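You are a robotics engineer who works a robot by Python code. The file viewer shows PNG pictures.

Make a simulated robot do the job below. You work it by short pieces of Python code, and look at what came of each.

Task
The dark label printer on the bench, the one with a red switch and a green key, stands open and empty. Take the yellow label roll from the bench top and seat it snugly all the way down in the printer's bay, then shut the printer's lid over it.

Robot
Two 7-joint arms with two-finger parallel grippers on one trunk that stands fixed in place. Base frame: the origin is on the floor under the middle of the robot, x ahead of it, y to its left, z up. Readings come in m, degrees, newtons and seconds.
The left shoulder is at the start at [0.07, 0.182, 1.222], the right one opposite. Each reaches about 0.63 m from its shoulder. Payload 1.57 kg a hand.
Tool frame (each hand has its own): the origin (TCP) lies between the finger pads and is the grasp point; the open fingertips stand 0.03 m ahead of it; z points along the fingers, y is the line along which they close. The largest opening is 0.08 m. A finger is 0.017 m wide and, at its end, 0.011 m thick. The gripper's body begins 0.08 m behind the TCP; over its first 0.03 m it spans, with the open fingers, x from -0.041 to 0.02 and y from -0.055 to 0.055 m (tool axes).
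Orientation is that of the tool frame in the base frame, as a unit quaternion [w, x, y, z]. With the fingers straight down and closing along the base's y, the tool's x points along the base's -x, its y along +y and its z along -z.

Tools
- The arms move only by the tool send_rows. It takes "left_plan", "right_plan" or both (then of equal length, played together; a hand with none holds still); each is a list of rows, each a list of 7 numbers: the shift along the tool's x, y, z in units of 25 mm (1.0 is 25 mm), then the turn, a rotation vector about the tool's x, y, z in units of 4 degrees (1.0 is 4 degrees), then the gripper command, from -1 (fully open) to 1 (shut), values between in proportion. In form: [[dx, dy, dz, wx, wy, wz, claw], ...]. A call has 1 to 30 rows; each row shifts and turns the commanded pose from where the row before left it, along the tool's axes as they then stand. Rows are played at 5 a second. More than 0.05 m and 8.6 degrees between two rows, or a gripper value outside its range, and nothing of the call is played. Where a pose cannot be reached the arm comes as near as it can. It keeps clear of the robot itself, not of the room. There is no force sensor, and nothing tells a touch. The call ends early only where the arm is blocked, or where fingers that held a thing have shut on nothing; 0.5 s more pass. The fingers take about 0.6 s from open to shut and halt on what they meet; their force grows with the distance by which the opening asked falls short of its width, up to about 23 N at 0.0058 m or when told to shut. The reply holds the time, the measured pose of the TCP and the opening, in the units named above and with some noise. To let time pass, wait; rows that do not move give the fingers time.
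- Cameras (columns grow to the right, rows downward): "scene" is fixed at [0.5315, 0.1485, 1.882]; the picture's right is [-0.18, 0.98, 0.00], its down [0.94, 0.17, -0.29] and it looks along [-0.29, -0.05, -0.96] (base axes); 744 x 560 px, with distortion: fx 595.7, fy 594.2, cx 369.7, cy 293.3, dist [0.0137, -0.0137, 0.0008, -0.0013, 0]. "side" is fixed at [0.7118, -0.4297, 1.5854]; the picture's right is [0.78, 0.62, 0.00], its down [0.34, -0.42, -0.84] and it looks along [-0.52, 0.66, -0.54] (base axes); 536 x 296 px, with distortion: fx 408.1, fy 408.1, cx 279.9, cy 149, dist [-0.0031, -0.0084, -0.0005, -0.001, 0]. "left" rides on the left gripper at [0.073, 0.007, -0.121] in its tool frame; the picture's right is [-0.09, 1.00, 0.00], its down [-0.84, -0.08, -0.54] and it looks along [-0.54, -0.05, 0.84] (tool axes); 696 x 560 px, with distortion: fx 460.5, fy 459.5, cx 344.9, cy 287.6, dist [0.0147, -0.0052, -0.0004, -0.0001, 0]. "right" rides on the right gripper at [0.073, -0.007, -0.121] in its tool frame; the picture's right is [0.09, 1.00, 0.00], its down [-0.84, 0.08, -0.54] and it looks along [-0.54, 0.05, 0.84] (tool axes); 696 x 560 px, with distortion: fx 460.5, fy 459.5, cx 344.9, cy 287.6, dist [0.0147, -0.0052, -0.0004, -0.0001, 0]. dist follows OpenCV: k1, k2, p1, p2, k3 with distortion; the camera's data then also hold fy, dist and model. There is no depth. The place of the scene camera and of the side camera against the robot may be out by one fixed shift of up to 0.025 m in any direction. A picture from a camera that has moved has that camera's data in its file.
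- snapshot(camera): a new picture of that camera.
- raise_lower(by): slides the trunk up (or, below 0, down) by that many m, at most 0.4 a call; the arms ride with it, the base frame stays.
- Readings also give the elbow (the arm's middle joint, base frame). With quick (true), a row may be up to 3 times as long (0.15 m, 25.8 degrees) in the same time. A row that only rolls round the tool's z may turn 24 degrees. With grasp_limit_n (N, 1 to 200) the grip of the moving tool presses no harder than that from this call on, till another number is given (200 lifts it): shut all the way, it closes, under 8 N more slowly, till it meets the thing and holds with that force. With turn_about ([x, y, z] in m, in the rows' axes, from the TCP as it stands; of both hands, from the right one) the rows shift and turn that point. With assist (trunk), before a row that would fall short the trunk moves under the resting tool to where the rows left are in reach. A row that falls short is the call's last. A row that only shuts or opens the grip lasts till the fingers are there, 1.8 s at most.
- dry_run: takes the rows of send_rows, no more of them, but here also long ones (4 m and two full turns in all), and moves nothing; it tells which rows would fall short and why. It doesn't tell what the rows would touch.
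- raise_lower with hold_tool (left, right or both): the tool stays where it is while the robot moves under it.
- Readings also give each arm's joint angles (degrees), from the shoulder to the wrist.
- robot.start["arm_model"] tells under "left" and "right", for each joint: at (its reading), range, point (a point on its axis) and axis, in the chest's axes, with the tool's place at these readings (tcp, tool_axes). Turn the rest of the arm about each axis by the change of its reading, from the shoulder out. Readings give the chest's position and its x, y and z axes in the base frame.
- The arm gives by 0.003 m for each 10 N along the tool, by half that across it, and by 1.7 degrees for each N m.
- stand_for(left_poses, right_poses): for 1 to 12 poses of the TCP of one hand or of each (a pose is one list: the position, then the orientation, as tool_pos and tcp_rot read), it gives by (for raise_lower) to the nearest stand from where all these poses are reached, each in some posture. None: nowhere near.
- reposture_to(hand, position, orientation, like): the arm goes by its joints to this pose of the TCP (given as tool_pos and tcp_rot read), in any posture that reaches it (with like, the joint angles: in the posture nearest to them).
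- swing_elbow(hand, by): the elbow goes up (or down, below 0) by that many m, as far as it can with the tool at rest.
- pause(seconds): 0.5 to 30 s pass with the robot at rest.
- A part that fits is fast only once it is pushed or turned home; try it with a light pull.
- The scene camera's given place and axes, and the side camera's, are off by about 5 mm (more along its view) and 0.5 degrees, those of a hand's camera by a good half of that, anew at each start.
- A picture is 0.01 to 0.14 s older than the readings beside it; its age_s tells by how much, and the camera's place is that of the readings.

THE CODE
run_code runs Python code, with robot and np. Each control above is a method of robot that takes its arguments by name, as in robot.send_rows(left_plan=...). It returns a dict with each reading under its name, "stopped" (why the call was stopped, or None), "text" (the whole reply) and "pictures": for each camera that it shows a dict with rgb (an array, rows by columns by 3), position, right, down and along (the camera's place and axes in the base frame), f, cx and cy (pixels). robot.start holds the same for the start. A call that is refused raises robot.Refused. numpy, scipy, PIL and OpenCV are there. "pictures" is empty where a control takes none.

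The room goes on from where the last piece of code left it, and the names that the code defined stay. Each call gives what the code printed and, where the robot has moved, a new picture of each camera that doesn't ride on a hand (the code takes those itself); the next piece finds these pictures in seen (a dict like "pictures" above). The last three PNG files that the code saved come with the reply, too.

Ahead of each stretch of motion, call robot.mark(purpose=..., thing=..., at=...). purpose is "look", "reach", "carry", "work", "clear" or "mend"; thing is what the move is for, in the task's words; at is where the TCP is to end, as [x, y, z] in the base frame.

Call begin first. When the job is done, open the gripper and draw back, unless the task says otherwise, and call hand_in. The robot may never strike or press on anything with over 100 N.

Request:
begin()

```text
The code runs in /workdir/runs/start0.
clock: 0.0
left_tool_pos: [0.1718, 0.2187, 1.1656]
left_tcp_rot: [-0.001, -0.001, 1.0, -0.001]
left_width: 0.0797
left_joint angles: [26.3, 119.9, 21.7, 139.6, -34.2, 96.3, -128.2]
left_elbow: [0.0352, 0.3675, 1.3366]
right_tool_pos: [0.3472, -0.2515, 1.2351]
right_tcp_rot: [0.0, -0.001, 1.0, 0.0]
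right_width: 0.0801
right_joint angles: [142.2, 45.1, -112.1, 74.5, -59.4, 115.2, -150.8]
right_elbow: [0.181, -0.3211, 1.3508]
trunk travel left (down, up): [-0.859, 0.081]
chest position: [0.0013, -0.0007, 1.2212]
chest axes: [[1.0, 0.0004, -0.0014], [-0.0004, 1.0, -0.0001], [0.0014, 0.0001, 1.0]]
at 0 s; pictures: scene, side
```

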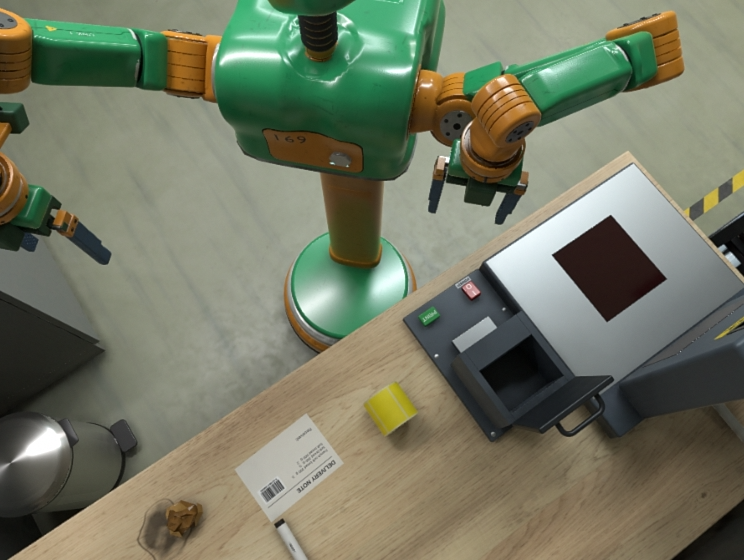

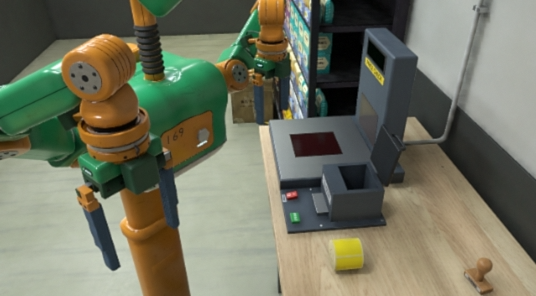

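```python
from PIL import Image
import cv2, json
print(robot.start.keys())
for k,v in robot.start.items():
    if k not in('pictures',): print(k, v)
P=robot.start['pictures']
for k,v in P.items():
    print(k,{a:(b if a!='rgb' else b.shape) for a,b in v.items()})
def crop(p,box,s,name):
    im=Image.fromarray(p['rgb']).crop(box); im=im.resize((im.width*s,im.height*s),Image.BICUBIC); im.save(name)
crop(P['scene'],(340,240,660,480),4,'a.png')
crop(P['side'],(260,100,440,290),6,'b.png')
```

```text
dict_keys(['stopped', 'text', 'clock', 'left_tool_pos', 'left_tcp_rot', 'left_width', 'left_joint angles', 'left_elbow', 'right_tool_pos', 'right_tcp_rot', 'right_width', 'right_joint angles', 'right_elbow', 'trunk travel left (down, up)', 'chest position', 'chest axes', 'pictures', 'arm_model'])
stopped None
text clock: 0.0
left_tool_pos: [0.1718, 0.2187, 1.1656]
left_tcp_rot: [-0.001, -0.001, 1.0, -0.001]
left_width: 0.0797
left_joint angles: [26.3, 119.9, 21.7, 139.6, -34.2, 96.3, -128.2]
left_elbow: [0.0352, 0.3675, 1.3366]
right_tool_pos: [0.3472, -0.2515, 1.2351]
right_tcp_rot: [0.0, -0.001, 1.0, 0.0]
right_width: 0.0801
right_joint angles: [142.2, 45.1, -112.1, 74.5, -59.4, 115.2, -150.8]
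right_elbow: [0.181, -0.3211, 1.3508]
trunk travel left (down, up): [-0.859, 0.081]
chest position: [0.0013, -0.0007, 1.2212]
chest axes: [[1.0, 0.0004, -0.0014], [-0.0004, 1.0, -0.0001], [0.0014, 0.0001, 1.0]]
clock 0.0
left_tool_pos [0.1718, 0.2187, 1.1656]
left_tcp_rot [-0.001, -0.001, 1.0, -0.001]
left_width 0.0797
left_joint angles [26.3, 119.9, 21.7, 139.6, -34.2, 96.3, -128.2]
left_elbow [0.0352, 0.3675, 1.3366]
right_tool_pos [0.3472, -0.2515, 1.2351]
right_tcp_rot [0.0, -0.001, 1.0, 0.0]
right_width 0.0801
right_joint angles [142.2, 45.1, -112.1, 74.5, -59.4, 115.2, -150.8]
right_elbow [0.181, -0.3211, 1.3508]
trunk travel left (down, up) [-0.859, 0.081]
chest position [0.0013, -0.0007, 1.2212]
chest axes [[1.0, 0.0004, -0.0014], [-0.0004, 1.0, -0.0001], [0.0014, 0.0001, 1.0]]
arm_model {'left': {'at': [26.31, 119.94, 21.69, 139.63, -34.16, 96.28, -128.22], 'range': [[-66.0, 170.0], [-23.0, 147.0], [-147.0, 147.0], [2.0, 144.0], [-164.0, 164.0], [-115.0, 115.0], [-172.0, 172.0]], 'point': [[0.0683, 0.1297, -0.0001], [0.0683, 0.1819, -0.0001], [0.0538, 0.2387, 0.0292], [0.0353, 0.367, 0.1132], [0.0836, 0.3261, 0.1389], [0.168, 0.2192, 0.1544], [0.1682, 0.2191, 0.0994]], 'axis': [[0.0, -1.0, -0.0001], [0.8958, 0.0, 0.4445], [0.2218, -0.8665, -0.4472], [0.689, 0.4638, -0.5569], [-0.6159, 0.7797, -0.1126], [0.7846, 0.6199, 0.0012], [-0.0029, 0.0018, 1.0]], 'slides': [False, False, False, False, False, False, False], 'tcp': [0.1686, 0.2189, -0.0556], 'tool_axes': [[-1.0, -0.0016, -0.0029], [-0.0016, 1.0, -0.0018], [0.0029, -0.0018, -1.0]]}, 'right': {'at': [142.16, 45.1, -112.08, 74.52, -59.42, 115.19, -150.8], 'range': [[-66.0, 170.0], [-23.0, 147.0], [-147.0, 147.0], [2.0, 144.0], [-164.0, 164.0], [-115.0, 115.0], [-172.0, 172.0]], 'point': [[0.0683, -0.1299, -0.0001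], [0.0683, -0.1822, -0.0001], [0.0966, -0.2286, 0.0364], [0.1784, -0.3222, 0.1282], [0.2344, -0.3129, 0.1661], [0.3426, -0.2524, 0.2246], [0.3427, -0.2524, 0.1696]], 'axis': [[0.0, -1.0, -0.0001], [0.7905, 0.0001, -0.6124], [0.4323, -0.7083, 0.558], [-0.5695, 0.2653, 0.778], [0.7891, 0.4414, 0.4271], [-0.4878, 0.873, -0.0009], [0.0019, 0.0001, -1.0]], 'slides': [False, False, False, False, False, False, False], 'tcp': [0.343, -0.2524, 0.0146], 'tool_axes': [[-1.0, 0.0001, -0.0019], [0.0001, 1.0, 0.0001], [0.0019, 0.0001, -1.0]]}}
scene {'position': array([0.5315, 0.1485, 1.882 ]), 'right': array([-0.1801,  0.9836,  0.    ]), 'down': array([ 0.941 ,  0.1723, -0.2912]), 'along': array([-0.2865, -0.0524, -0.9567]), 'f': 595.7, 'cx': 369.7, 'cy': 293.3, 'fy': 594.2, 'dist': array([ 0.0137, -0.0137,  0.0008, -0.0013,  0.    ]), 'model': 'radial', 'age_s': 0.101, 'rgb': (560, 744, 3)}
right {'position': array([ 0.2738, -0.2589,  1.3568]), 'right': array([-9.390e-02,  9.956e-01, -9.000e-04]), 'down': array([0.8368, 0.0793, 0.5417]), 'along': array([ 0.5394,  0.0501, -0.8406]), 'f': 460.5, 'cx': 344.9, 'cy': 287.6, 'fy': 459.5, 'dist': array([ 0.0147, -0.0052, -0.0004, -0.0001,  0.    ]), 'model': 'radial', 'age_s': 0.026, 'rgb': (560, 696, 3)}
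left {'position': array([0.0978, 0.2261, 1.2871]), 'right': array([ 8.990e-02,  9.959e-01, -8.000e-04]), 'down': array([ 0.8366, -0.0751,  0.5427]), 'along': array([ 0.5404, -0.0494, -0.84  ]), 'f': 460.5, 'cx': 344.9, 'cy': 287.6, 'fy': 459.5, 'dist': array([ 0.0147, -0.0052, -0.0004, -0.0001,  0.    ]), 'model': 'radial', 'age_s': 0.04, 'rgb': (560, 696, 3)}
side {'position': array([ 0.7118, -0.4297,  1.5854]), 'right': array([0.7829, 0.6222, 0.    ]), 'down': array([ 0.3366, -0.4236, -0.841 ]), 'along': array([-0.5233,  0.6584, -0.5411]), 'f': 408.1, 'cx': 279.9, 'cy': 149.0, 'fy': 408.1, 'dist': array([-0.0031, -0.0084, -0.0005, -0.001 ,  0.    ]), 'model': 'radial', 'age_s': 0.082, 'rgb': (296, 536, 3)}
at 0 s; pictures: a.png, b.png
```

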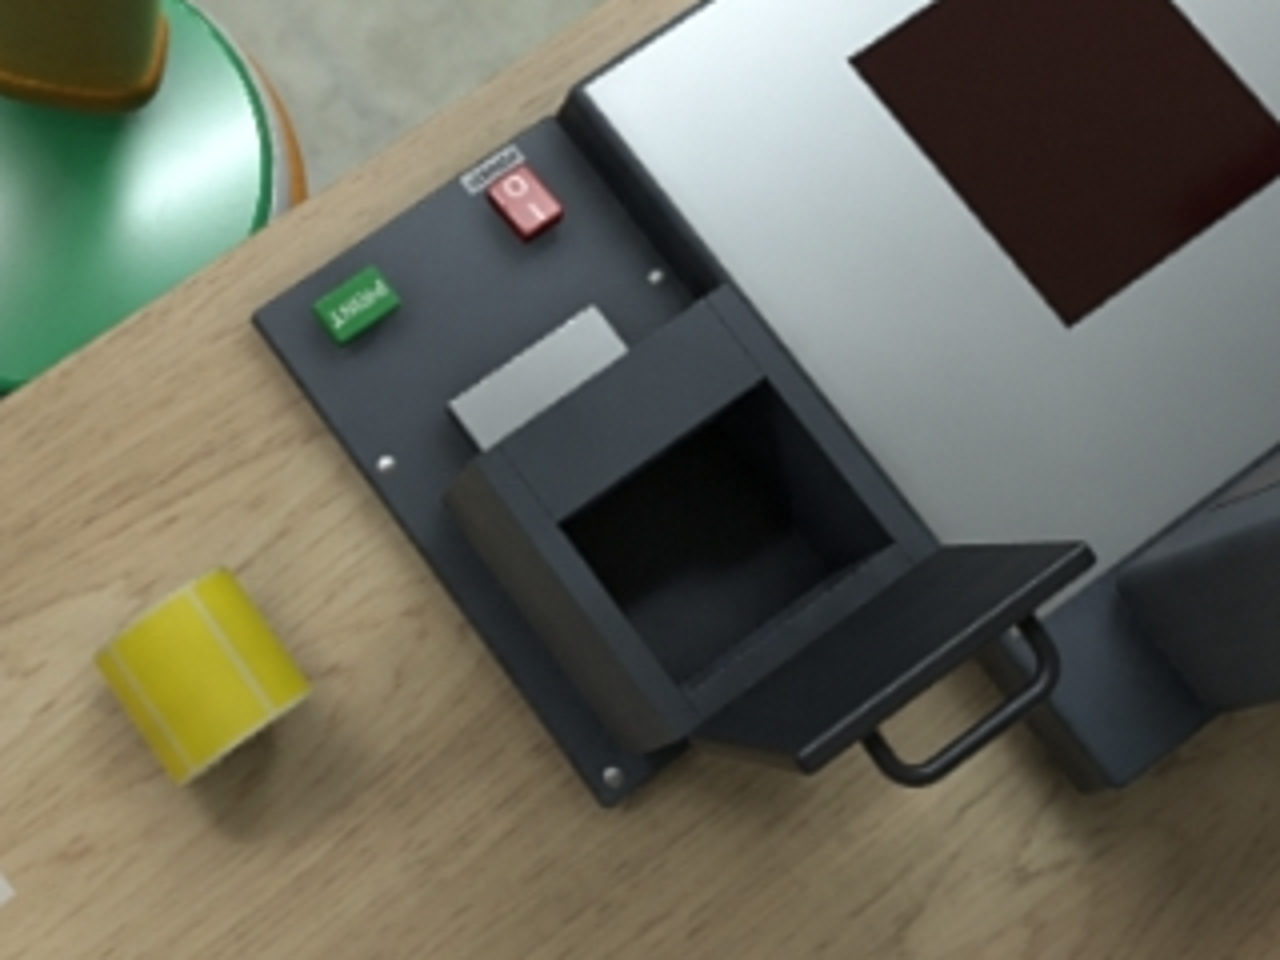

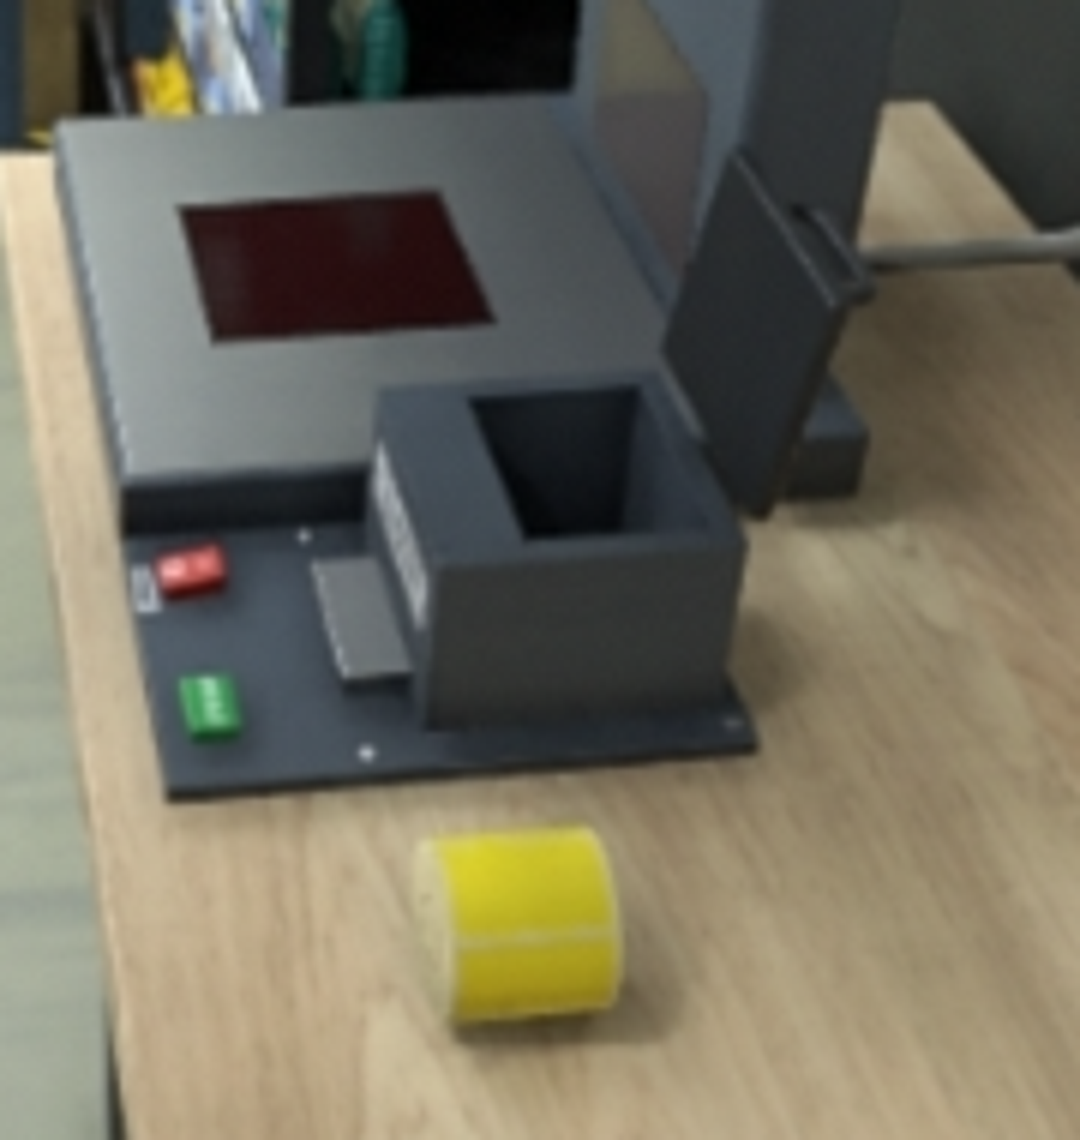

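```python
Image.fromarray(P['left']['rgb']).save('l.png');Image.fromarray(P['right']['rgb']).save('r.png')
def ray(p,u,v):
    K=np.array([[p['f'],0,p['cx']],[0,p.get('fy',p['f']),p['cy']],[0,0,1]])
    n=cv2.undistortPoints(np.array([[[u,v]]],float),K,np.array(p['dist'],float))[0,0]
    d=n[0]*np.array(p['right'])+n[1]*np.array(p['down'])+np.array(p['along'])
    return np.array(p['position']),d/np.linalg.norm(d)
def proj(p,X):
    X=np.atleast_2d(X)-np.array(p['position'])
    c=np.stack([X@p['right'],X@p['down'],X@p['along']],1)
    K=np.array([[p['f'],0,p['cx']],[0,p.get('fy',p['f']),p['cy']],[0,0,1]])
    return cv2.projectPoints(c,np.zeros(3),np.zeros(3),K,np.array(p['dist'],float))[0][:,0]
def tri(*obs):
    A=np.zeros((3,3));b=np.zeros(3);R=[]
    for p,u,v in obs:
        o,d=ray(p,u,v);M=np.eye(3)-np.outer(d,d);A+=M;b+=M@o;R.append((o,M))
    X=np.linalg.solve(A,b)
    return X,[np.linalg.norm(M@(X-o)) for o,M in R]
def onz(p,u,v,z):
    o,d=ray(p,u,v);return o+d*(z-o[2])/d[2]
sc=lambda u,v:(P['scene'],340+(u+.5)/4-.5,240+(v+.5)/4-.5)
sd=lambda u,v:(P['side'],260+(u+.5)/6-.5,100+(v+.5)/6-.5)
pts={'bay_fr':((557,524),(525,540)),'bay_fl':((767,377),(469,398)),'bay_bl':((893,541),(641,388)),'bay_br':((682,688),(708,531)),
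'plate_fr':((252,318),(167,793)),'plate_br':((607,806),(757,741)),'green':((357,301),(209,700)),'red':((526,199),(191,565)),
'scr1':((386,463),(367,752)),'scr2':((656,276),(304,537)),'win_fr':((848,61),(213,343)),'win_br':((1069,328),(497,322)),
'top_fr':((478,456),(432,566)),'top_fl':((727,284),(380,389)),'lid_l':((1085,543),(738,152)),'lid_r':((803,758),(835,305)),'roll':((204,675),(525,925))}
for k,(a,b) in pts.items():
    X,e=tri(sc(*a),sd(*b));print(k,X.round(4),np.round(e,4))
```

```text
bay_fr [0.3502 0.288  0.9613] [0.0012 0.0012]
bay_fl [0.2768 0.363  0.959 ] [0.0017 0.0017]
bay_bl [0.333  0.4177 0.9587] [0.0016 0.0016]
bay_br [0.404  0.3436 0.9582] [0.0017 0.0017]
plate_fr [0.2656 0.1591 0.8674] [0.0017 0.0017]
plate_br [0.4441 0.3369 0.8692] [0.0007 0.0007]
green [0.2539 0.2027 0.8812] [0.0021 0.0021]
red [0.1948 0.2685 0.8827] [0.0018 0.0018]
scr1 [0.3198 0.226  0.8724] [0.0014 0.0014]
scr2 [0.2149 0.3308 0.8699] [0.0013 0.0013]
win_fr [0.1122 0.3964 0.902 ] [0.0012 0.0012]
win_br [0.2161 0.4985 0.9043] [0.0004 0.0004]
top_fr [0.3277 0.2544 0.9575] [0.0006 0.0006]
top_fl [0.2421 0.3433 0.9597] [0.0021 0.0021]
lid_l [0.3469 0.4498 1.0706] [0.0025 0.0025]
lid_r [0.4342 0.3612 1.0721] [0.0004 0.0004]
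roll [0.4271 0.1649 0.8939] [0.0038 0.0038]
at 0 s; pictures: l.png, r.png
```

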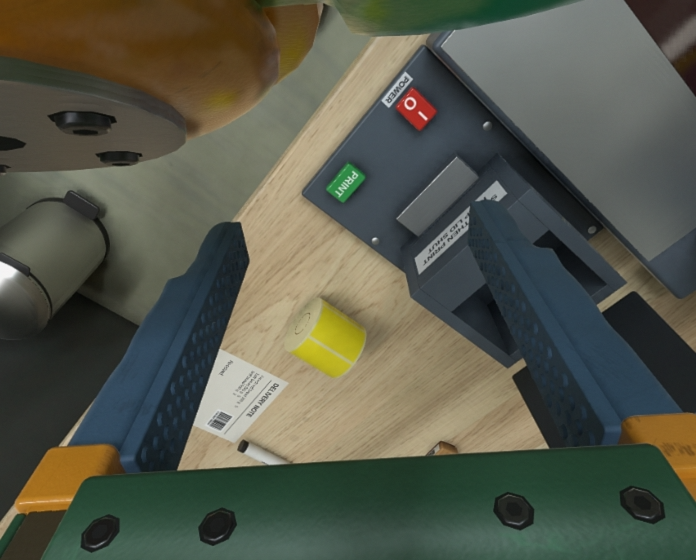

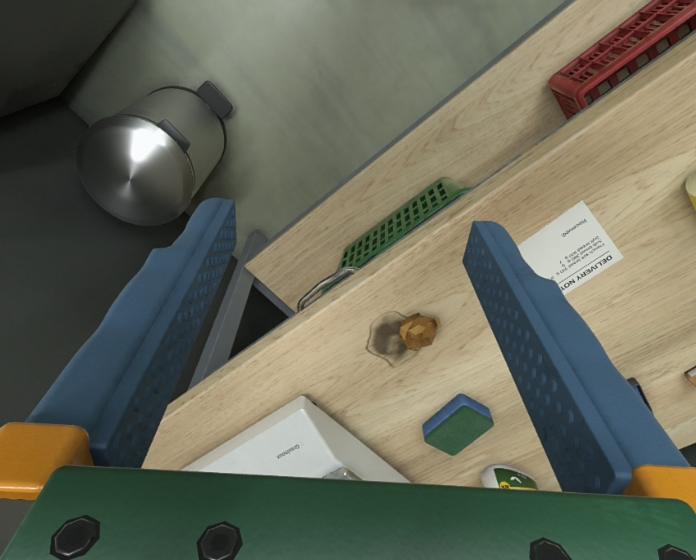

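```python
crop(P['left'],(270,130,640,400),4,'a.png')
im=Image.fromarray(P['left']['rgb']).crop((390,160,530,290)).resize((1120,1040),Image.BICUBIC).rotate(180-45);im.save('b.png')
crop(P['left'],(270,280,390,390),9,'c.png')
```

```text
at 0 s; pictures: a.png, b.png, c.png
```

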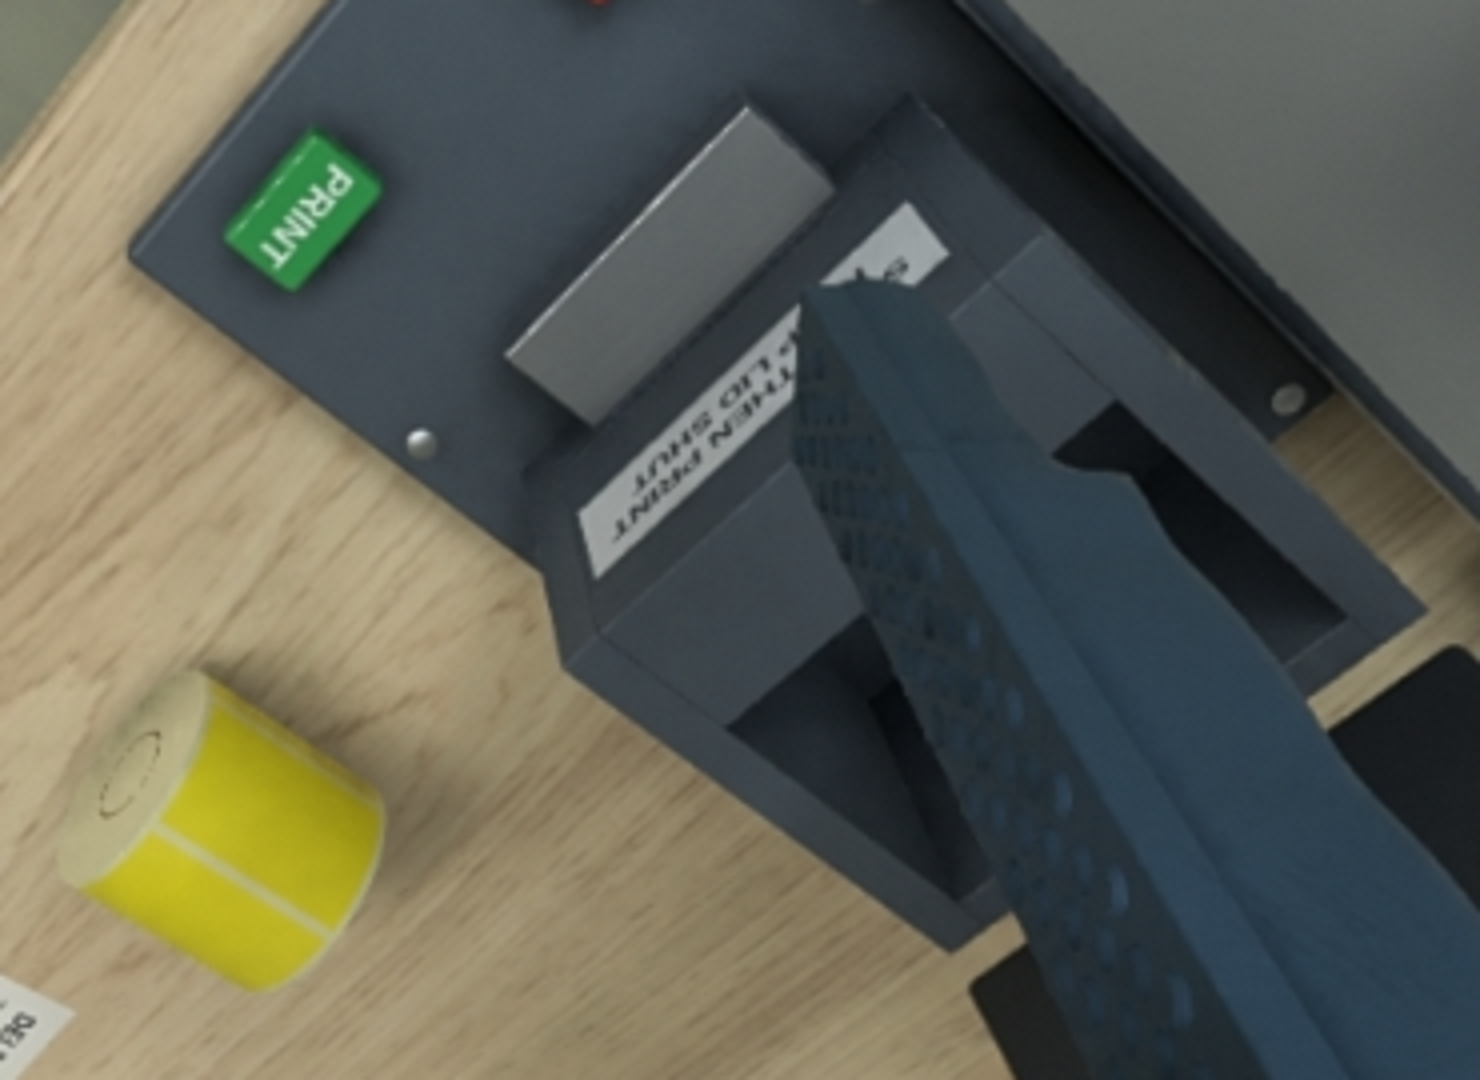

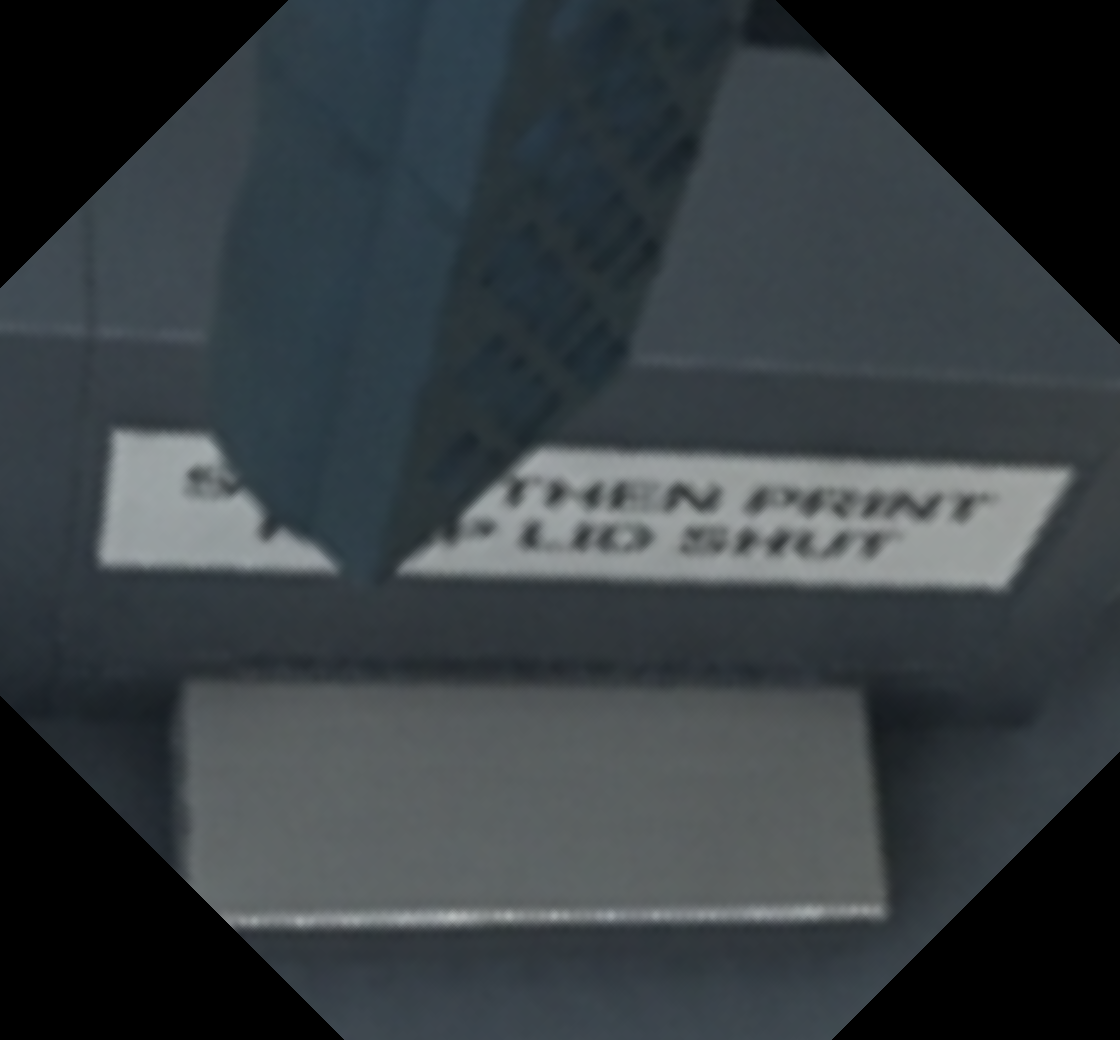

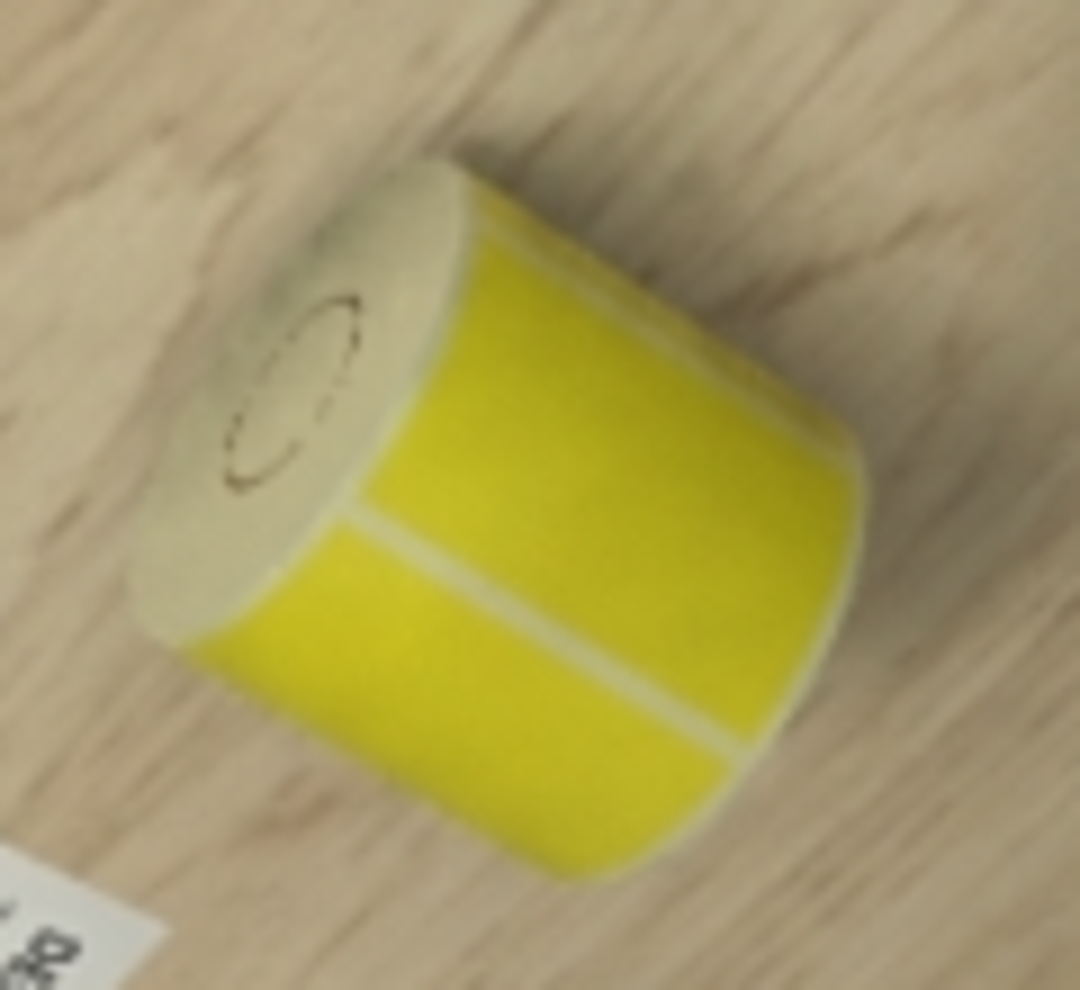

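```python
def snap(c,n=1):
    ps=[robot.snapshot(camera=c)['pictures'][c] for i in range(n)]
    p=dict(ps[-1]);p['avg']=np.mean([q['rgb'].astype(float) for q in ps],0);p['rgb']=p['avg'].round().astype(np.uint8)
    for k in('position','right','down','along'): p[k]=np.mean([q[k] for q in ps],0)
    return p
S0={c:snap(c,6) for c in('scene','side','left','right')}
def cropg(p,box,s,name,g=0.5,mx=110):
    a=p.get('avg',p['rgb']).astype(np.float32)[box[1]:box[3],box[0]:box[2]]
    a=cv2.resize(a,None,fx=s,fy=s,interpolation=cv2.INTER_CUBIC)
    a=(np.clip(a/mx,0,1)**g*255).astype(np.uint8);Image.fromarray(a).save(name)
cropg(S0['scene'],(440,300,630,450),7,'a.png',0.6)
cropg(S0['side'],(310,115,415,230),10,'b.png',0.7,130)
cropg(S0['left'],(400,170,696,450),4,'c.png',0.6)
print(robot.snapshot(camera='left')['text'])
```

```text
taken
at 0 s; pictures: a.png, b.png, c.png
```

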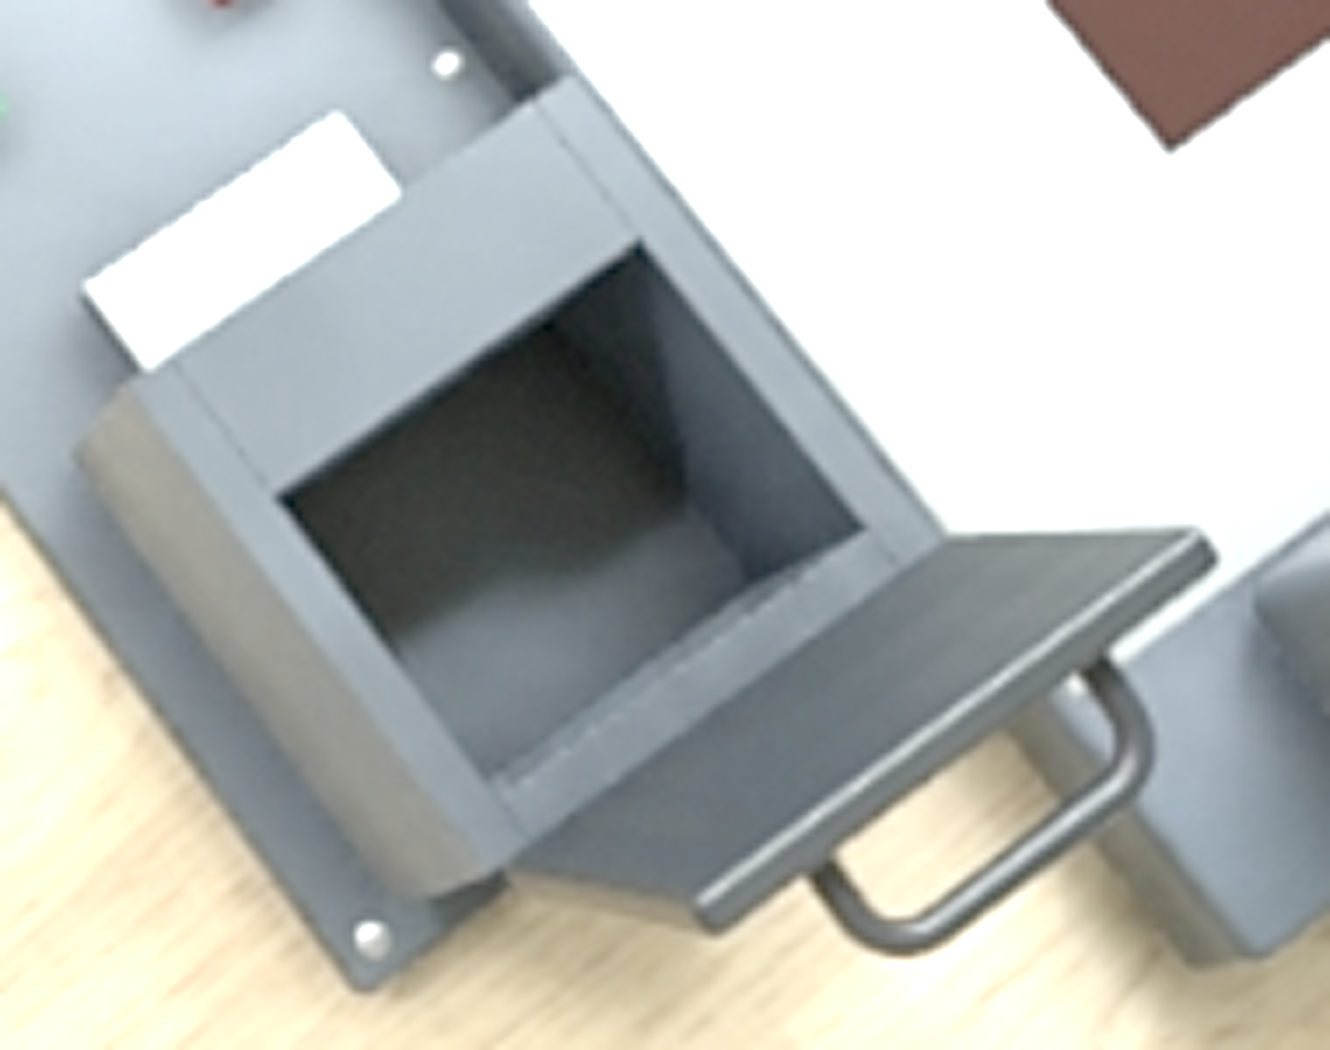

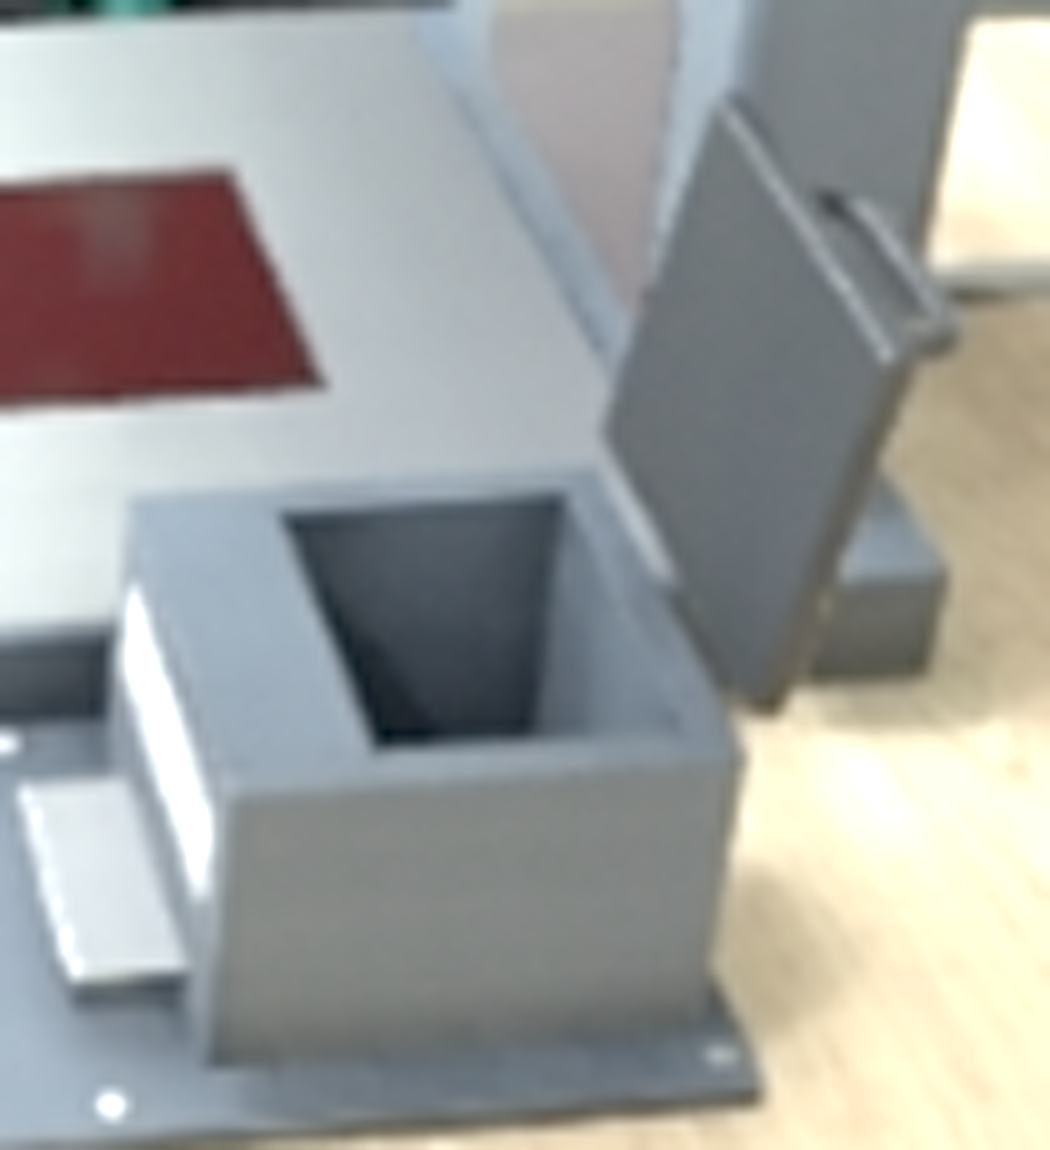

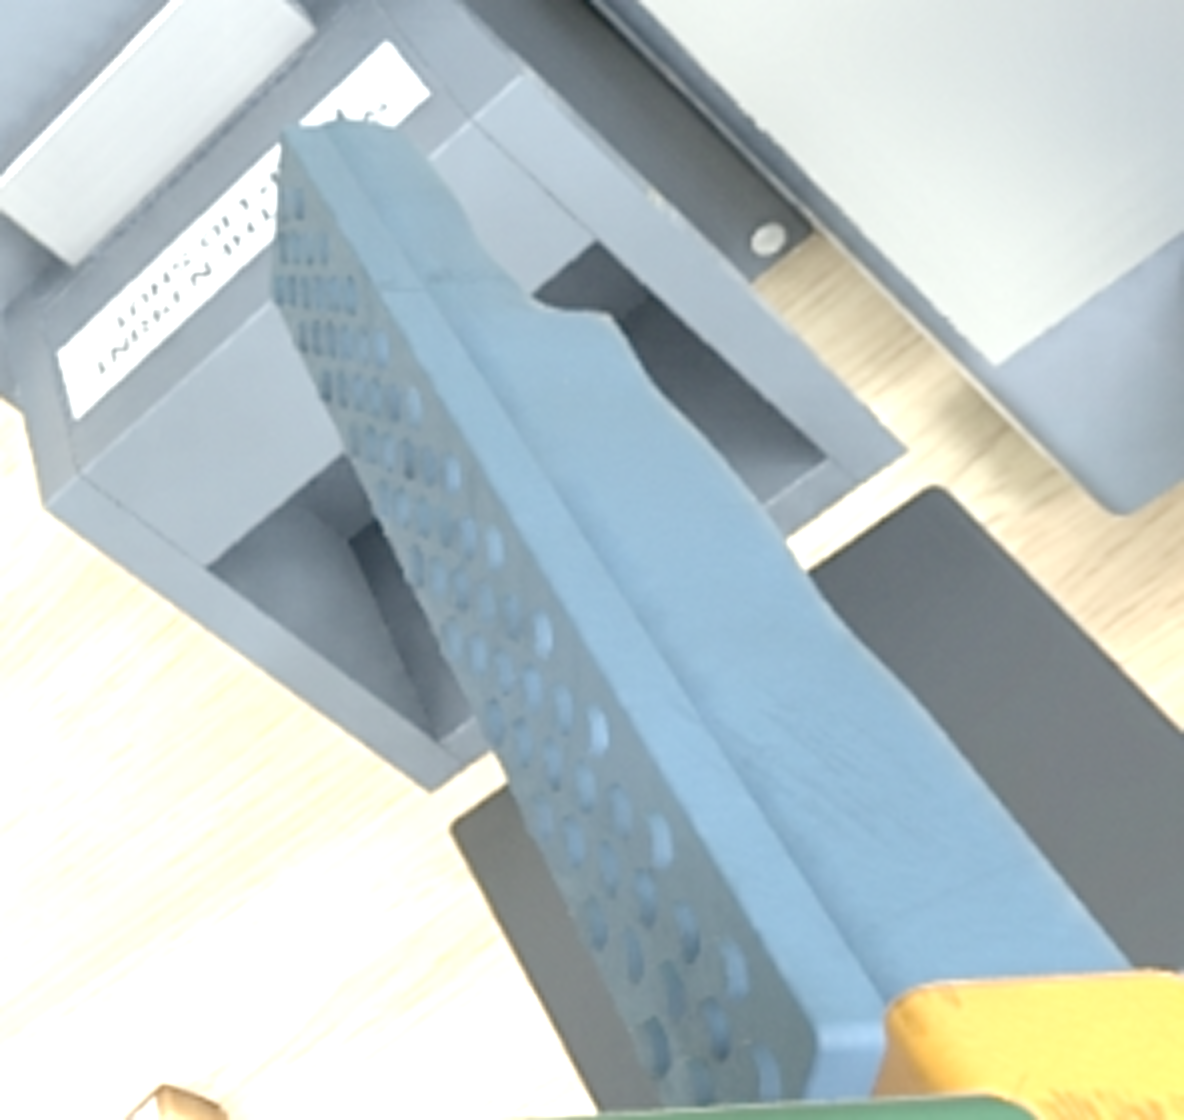

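```python
from scipy.optimize import least_squares
from scipy.spatial.transform import Rotation as Rot
def mk(c,x0,y0,s): return lambda u,v:(c,x0+(u+.5)/s-.5,y0+(v+.5)/s-.5)
sc4=mk('scene',340,240,4);sd6=mk('side',260,100,6);l4=mk('left',270,130,4)
sc7=mk('scene',440,300,7);sd10=mk('side',310,115,10);l4b=mk('left',400,170,4);l1=mk('left',0,0,1);r1=mk('right',0,0,1);sc1=mk('scene',0,0,1)
OBS={
'bay_fr':[sc7(274,497),sd10(375,750),l4b(206,568)],
'bay_fl':[sc7(641,237),sd10(279,513),l4b(597,240)],
'bay_bl':[sc7(868,527),sd10(566,493),l4b(829,459)],
'bay_br':[sc7(497,789),l4b(438,741)],
'top_fr':[sc7(134,381),sd10(230,797),l4b(45,507)],
'top_fl':[sc7(572,73),sd10(133,498),l4b(524,72)],
'top_br':[sd10(745,757),l4b(431,793)],
'floor_br':[l4b(349,541)],
'floor_bl':[l4b(655,294)][:0]+[sc7(750,582)],
'top_bl':[l4b(908,451)],
'scr1':[sc4(386,463),sd10(111,1105),l4(422,442)],
'scr2':[sc7(447,63),sd6(304,537),l1(487.3,125.3)],
'scr3':[sc7(372,939),sd10(719,1055)],
'green':[sc4(357,301),sd6(209,700),l4(305,216)],
'tray_r':[sc4(448,404),sd6(343,680),l4(506,355)],
'tray_l':[sc4(594,305),sd6(312,562),l4(748,106)],
'plate_fr':[sc4(252,318),sd6(167,790),l4(130,255)],
'note1':[sc1(306,414.5),r1(583,200.5)],
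'note2':[sc1(343.5,462.5),r1(623,260),l4(74,1013)],
'note3':[sc1(273,521),l1(235,443)][:0],
'lid_r':[sc7(700,908),sd10(888,360)],
'lid_l':[sc7(1198,530),sd10(722,105)],
'lidb_r':[l4b(449,825),sd10(742,708)],
'lidb_l':[l4b(937,483),sd10(603,430)],
'win_fr':[sc4(848,61),sd6(213,343)],'win_br':[sc4(1069,328),sd6(497,322)],
}
OBS={k:v for k,v in OBS.items() if v}
multi=[k for k in OBS if len(OBS[k])>1]
cams=['scene','side','left','right']
def adj(p,dt,dr):
    q=dict(p);R=Rot.from_rotvec(dr).as_matrix();q['position']=np.array(p['position'])+dt
    for k in('right','down','along'):q[k]=R@np.array(p[k])
    return q
def unpack(x):
    sh=x[:3];C={}
    for i,c in enumerate(cams):
        C[c]=adj(S0[c],x[3+6*i:6+6*i]+(sh if i<2 else 0),x[6+6*i:9+6*i])
    return C,{k:x[27+3*i:30+3*i] for i,k in enumerate(multi)}
def res(x):
    C,X=unpack(x);r=list(x[:3]/0.012)
    for i,c in enumerate(cams):
        s=1 if i<2 else .6
        r+=list(x[3+6*i:6+6*i]/(0.004*s))+list(x[6+6*i:9+6*i]/(np.radians(.35)*s))
    for k in multi:
        for c,u,v in OBS[k]: r+=list((proj(C[c],X[k])[0]-[u,v])/0.5)
    zs=[X[k][2] for k in('bay_fr','bay_fl','bay_bl','bay_br','top_fr','top_fl','top_br')]
    r+=list((zs-np.mean(zs))/0.0005)
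    zs=[X[k][2] for k in('scr1','scr2','scr3')]
    r+=list((zs-np.mean(zs))/0.0005)
    return np.array(r)
x0=np.concatenate([np.zeros(27)]+[tri(*[(S0[c],u,v) for c,u,v in OBS[k]])[0] for k in multi])
sol=least_squares(res,x0,x_scale=0.01,loss='soft_l1');C,X=unpack(sol.x)
print(sol.cost,sol.x[:3].round(4));print(sol.x[3:27].reshape(4,6).round(4))
cov=np.linalg.inv(sol.jac.T@sol.jac);print(np.sqrt(np.diag(cov))[27:30])
for k in multi: print(k,X[k].round(4),[(proj(C[c],X[k])[0]-[u,v]).round(1) for c,u,v in OBS[k]])
bc=np.mean([X[k] for k in('bay_fr','bay_fl','bay_bl','bay_br')],0)
dv=X['bay_fl']-X['bay_fr']+X['bay_bl']-X['bay_br']+X['top_fl']-X['top_fr'];du=X['bay_bl']-X['bay_fl']+X['bay_br']-X['bay_fr']+X['scr3']-X['scr1']
print(bc,np.degrees(np.arctan2(dv[1],dv[0])),np.degrees(np.arctan2(du[1],du[0])))
yaw=(np.arctan2(dv[1],dv[0])-np.pi/2+np.arctan2(du[1],du[0]))/2
U=np.array([np.cos(yaw),np.sin(yaw),0]);V=np.array([-U[1],U[0],0]);Z=np.array([0,0,1.])
loc=lambda p:np.array([(p-bc)@U,(p-bc)@V,(p-bc)[2]])
for k in multi: print(k,loc(X[k]).round(4))
```

```text
12.845803217001334 [0.0002 0.001  0.0001]
[[ 0.0003  0.0009 -0.0016  0.0084  0.0017 -0.001 ]
 [-0.0003 -0.0008  0.0016  0.0008  0.0008 -0.001 ]
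 [ 0.0006  0.0003  0.0009 -0.0009 -0.0004 -0.0005]
 [-0.0006 -0.0003 -0.0009 -0.0012  0.0011  0.0028]]
[0.00267121 0.00293926 0.0035847 ]
bay_fr [0.3467 0.2983 0.955 ] [array([ 0.1, -0.1]), array([-0.1,  0.4]), array([0., 0.])]
bay_fl [0.2727 0.3727 0.9549] [array([-0.2,  0.1]), array([-0.2, -0.1]), array([ 0.1, -0. ])]
bay_bl [0.3296 0.4293 0.9549] [array([-0.2,  0. ]), array([ 0., -0.]), array([ 0.1, -0. ])]
bay_br [0.4023 0.3545 0.9551] [array([0.1, 0.2]), array([-0.1, -0.2])]
top_fr [0.3269 0.2629 0.9549] [array([-0.6,  0.2]), array([-0. , -0.4]), array([ 0.1, -0.1])]
top_fl [0.2362 0.3538 0.9547] [array([ 0.2, -0.1]), array([-0.8, -0.2]), array([-0. ,  0.2])]
top_br [0.4194 0.3547 0.9549] [array([-0. , -0.1]), array([-0.,  0.])]
scr1 [0.3158 0.2369 0.8647] [array([0.2, 0. ]), array([ 0.2, -0.1]), array([-0.2, -0. ])]
scr2 [0.2108 0.3423 0.8647] [array([0.3, 0. ]), array([ 0.3, -0.3]), array([-0.2, -0.1])]
scr3 [0.4294 0.3489 0.8648] [array([ 0. , -0.2]), array([0.3, 0.2])]
green [0.2495 0.2129 0.8746] [array([0. , 0.2]), array([-0.1, -0.1]), array([-0., -0.])]
tray_r [0.2882 0.2583 0.8759] [array([0. , 0.2]), array([-0. , -0.2]), array([-0.1, -0.1])]
tray_l [0.2324 0.3143 0.8763] [array([-0.2, -0.1]), array([-0.2,  0.2]), array([0.2, 0.1])]
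plate_fr [0.2608 0.1691 0.8605] [array([ 0. , -0.3]), array([-0. ,  0.2]), array([0.1, 0.1])]
note1 [0.4518 0.0357 0.8472] [array([ 0.7, -0.8]), array([-0.3,  0.3])]
note2 [0.5211 0.1128 0.8509] [array([-0.3,  1.1]), array([ 0.3, -0.5]), array([-0.1,  0. ])]
lid_r [0.433  0.3696 1.0695] [array([-0. , -0.3]), array([0.7, 0.1])]
lid_l [0.343  0.4597 1.0672] [array([0. , 0.2]), array([-0.4, -0.1])]
lidb_r [0.4166 0.3546 0.9687] [array([-0., -0.]), array([ 0., -0.])]
lidb_l [0.3298 0.4459 0.9663] [array([0.1, 0. ]), array([-0.2,  0.2])]
win_fr [0.1069 0.4083 0.8964] [array([-0. , -0.1]), array([0.2, 0.1])]
win_br [0.2122 0.5114 0.8989] [array([-0. , -0.2]), array([0.4, 0.1])]
[0.3378067  0.3637095  0.95496807] 134.69768210380076 44.843542182244825
bay_fr [-0.0397 -0.0527 -0.    ]
bay_fl [-0.0399  0.0523 -0.0001]
bay_bl [ 0.0404  0.0524 -0.    ]
bay_br [ 0.0393 -0.0519  0.0001]
top_fr [-0.0787 -0.0639 -0.    ]
top_fl [-0.0791  0.0646 -0.0002]
top_br [ 0.0516 -0.0639 -0.0001]
scr1 [-0.1049 -0.0745 -0.0903]
scr2 [-0.1052  0.0742 -0.0903]
scr3 [ 0.0545 -0.075  -0.0902]
green [-0.169  -0.0449 -0.0804]
tray_r [-0.1094 -0.0399 -0.079 ]
tray_l [-0.1096  0.0391 -0.0787]
plate_fr [-0.1917 -0.0839 -0.0945]
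note1 [-0.1501 -0.3132 -0.1077]
note2 [-0.0466 -0.3072 -0.1041]
lid_r [ 0.0717 -0.0628  0.1146]
lid_l [0.0713 0.0644 0.1122]
lidb_r [ 0.0495 -0.062   0.0137]
lidb_l [0.0522 0.0639 0.0113]
win_fr [-0.1325  0.1942 -0.0585]
win_br [ 0.0148  0.1933 -0.056 ]
at 0 s; pictures: none, as the robot has not moved
```

```python
W=lambda u,v,z:bc+u*U+v*V+z*Z
# floor depth
for k,(u,v) in {'floor_br':(.04,-.0525),'floor_bl':(.04,.0525)}.items():
    c,a,b=OBS[k][0]
    s=least_squares(lambda z:proj(C[c],W(u,v,z[0]))[0]-[a,b],[-.07]);print(k,s.x,s.fun)
c,a,b=l4b(655,294);s=least_squares(lambda z:proj(C[c],W(.04,.0525,z[0]))[0]-[a,b],[-.07]);print(s.x,s.fun)
# roll: fit to yellow mask hull
def ymask(p,box,s=4):
    a=p.get('avg',p['rgb']).astype(np.float32)[box[1]:box[3],box[0]:box[2]]
    a=cv2.resize(a,None,fx=s,fy=s,interpolation=cv2.INTER_CUBIC)
    sat=1-a[...,2]/(a[...,1]+1e-3)
    m=((sat>0.5)&(a[...,1]>0.85*a[...,0])).astype(np.uint8)
    m=cv2.morphologyEx(m,cv2.MORPH_OPEN,np.ones((5,5)))
    pts=np.argwhere(m)[:,::-1].astype(np.float32)
    h=cv2.convexHull(pts)[:,0]
    return (h+.5)/s-.5+np.array(box[:2])
H={'scene':ymask(S0['scene'],(350,370,430,445)),'side':ymask(S0['side'],(320,230,375,280)),'left':ymask(S0['left'],(275,285,380,385))}
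ang=np.linspace(0,2*np.pi,36,endpoint=False);D=np.stack([np.cos(ang),np.sin(ang)],1)
def cylvis(p,c,th,r,L):
    a=np.array([np.cos(th),np.sin(th),0]);b=np.cross(Z,a)
    o=np.array(p['position'])-c;ob,oz=o@b,o@Z;d=np.hypot(ob,oz);p0=np.arctan2(oz,ob);h=np.arccos(r/d)
    t=np.linspace(p0-h,p0+h,50);ring=np.outer(np.cos(t),b)*r+np.outer(np.sin(t),Z)*r
    return proj(p,np.vstack([c+ring+a*L/2,(c+ring-a*L/2)[::-1]]))
def rres(x):
    return np.concatenate([(cylvis(C[c],x[:3],*x[3:])@D.T).max(0)-(H[c]@D.T).max(0) for c in H])
s=least_squares(rres,[.425,.17,.88,.8,.03,.055],x_scale=.01,loss='soft_l1');print(s.x,np.degrees(s.x[3]),np.std(s.fun),loc(s.x[:3]));roll=s.x
def overlay(p,box,s,polys,name,g=.7,mx=200):
    a=p.get('avg',p['rgb']).astype(np.float32)[box[1]:box[3],box[0]:box[2]]
    a=cv2.resize(a,None,fx=s,fy=s,interpolation=cv2.INTER_CUBIC)
    a=np.ascontiguousarray((np.clip(a/mx,0,1)**g*255).astype(np.uint8))
    for q in polys:
        q=((np.array(q)-box[:2]+.5)*s-.5).round().astype(np.int32);cv2.polylines(a,[q],True,(255,0,0),1)
    Image.fromarray(a).save(name)
overlay(C['left'],(275,285,380,385),8,[cylvis(C['left'],roll[:3],*roll[3:])],'a.png')
overlay(C['scene'],(350,370,430,445),10,[cylvis(C['scene'],roll[:3],*roll[3:])],'b.png')
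T=lambda *o:tri(*[(C[c],u,v) for c,u,v in o])
for o in [(sc7(900,940),sd10(940,335)),(sc7(1140,755),sd10(850,205))]:
    x,e=T(*o);print(loc(x),e)
Image.fromarray(S0['side']['rgb']).resize((1608,888),Image.BICUBIC).save('c.png')
```

```text
floor_br [-0.08318402] [-0.40599524  0.1817524 ]
floor_bl [-0.0879374] [0.10234051 0.2042588 ]
[-0.08335511] [ 3.9121115 -3.4786229]
[0.42318019 0.17497306 0.88561336 0.77749235 0.0334045  0.05468875] 44.54703015145483 0.9167712870205446 [-0.07231207 -0.19411606 -0.06935471]
[ 0.09914397 -0.02977168  0.09850482] [np.float64(0.0012255276517059597), np.float64(0.001225527651705867)]
[0.09851577 0.03205187 0.09874954] [np.float64(0.0012060950580286302), np.float64(0.001206095058028733)]
at 0 s; pictures: a.png, b.png, c.png
```

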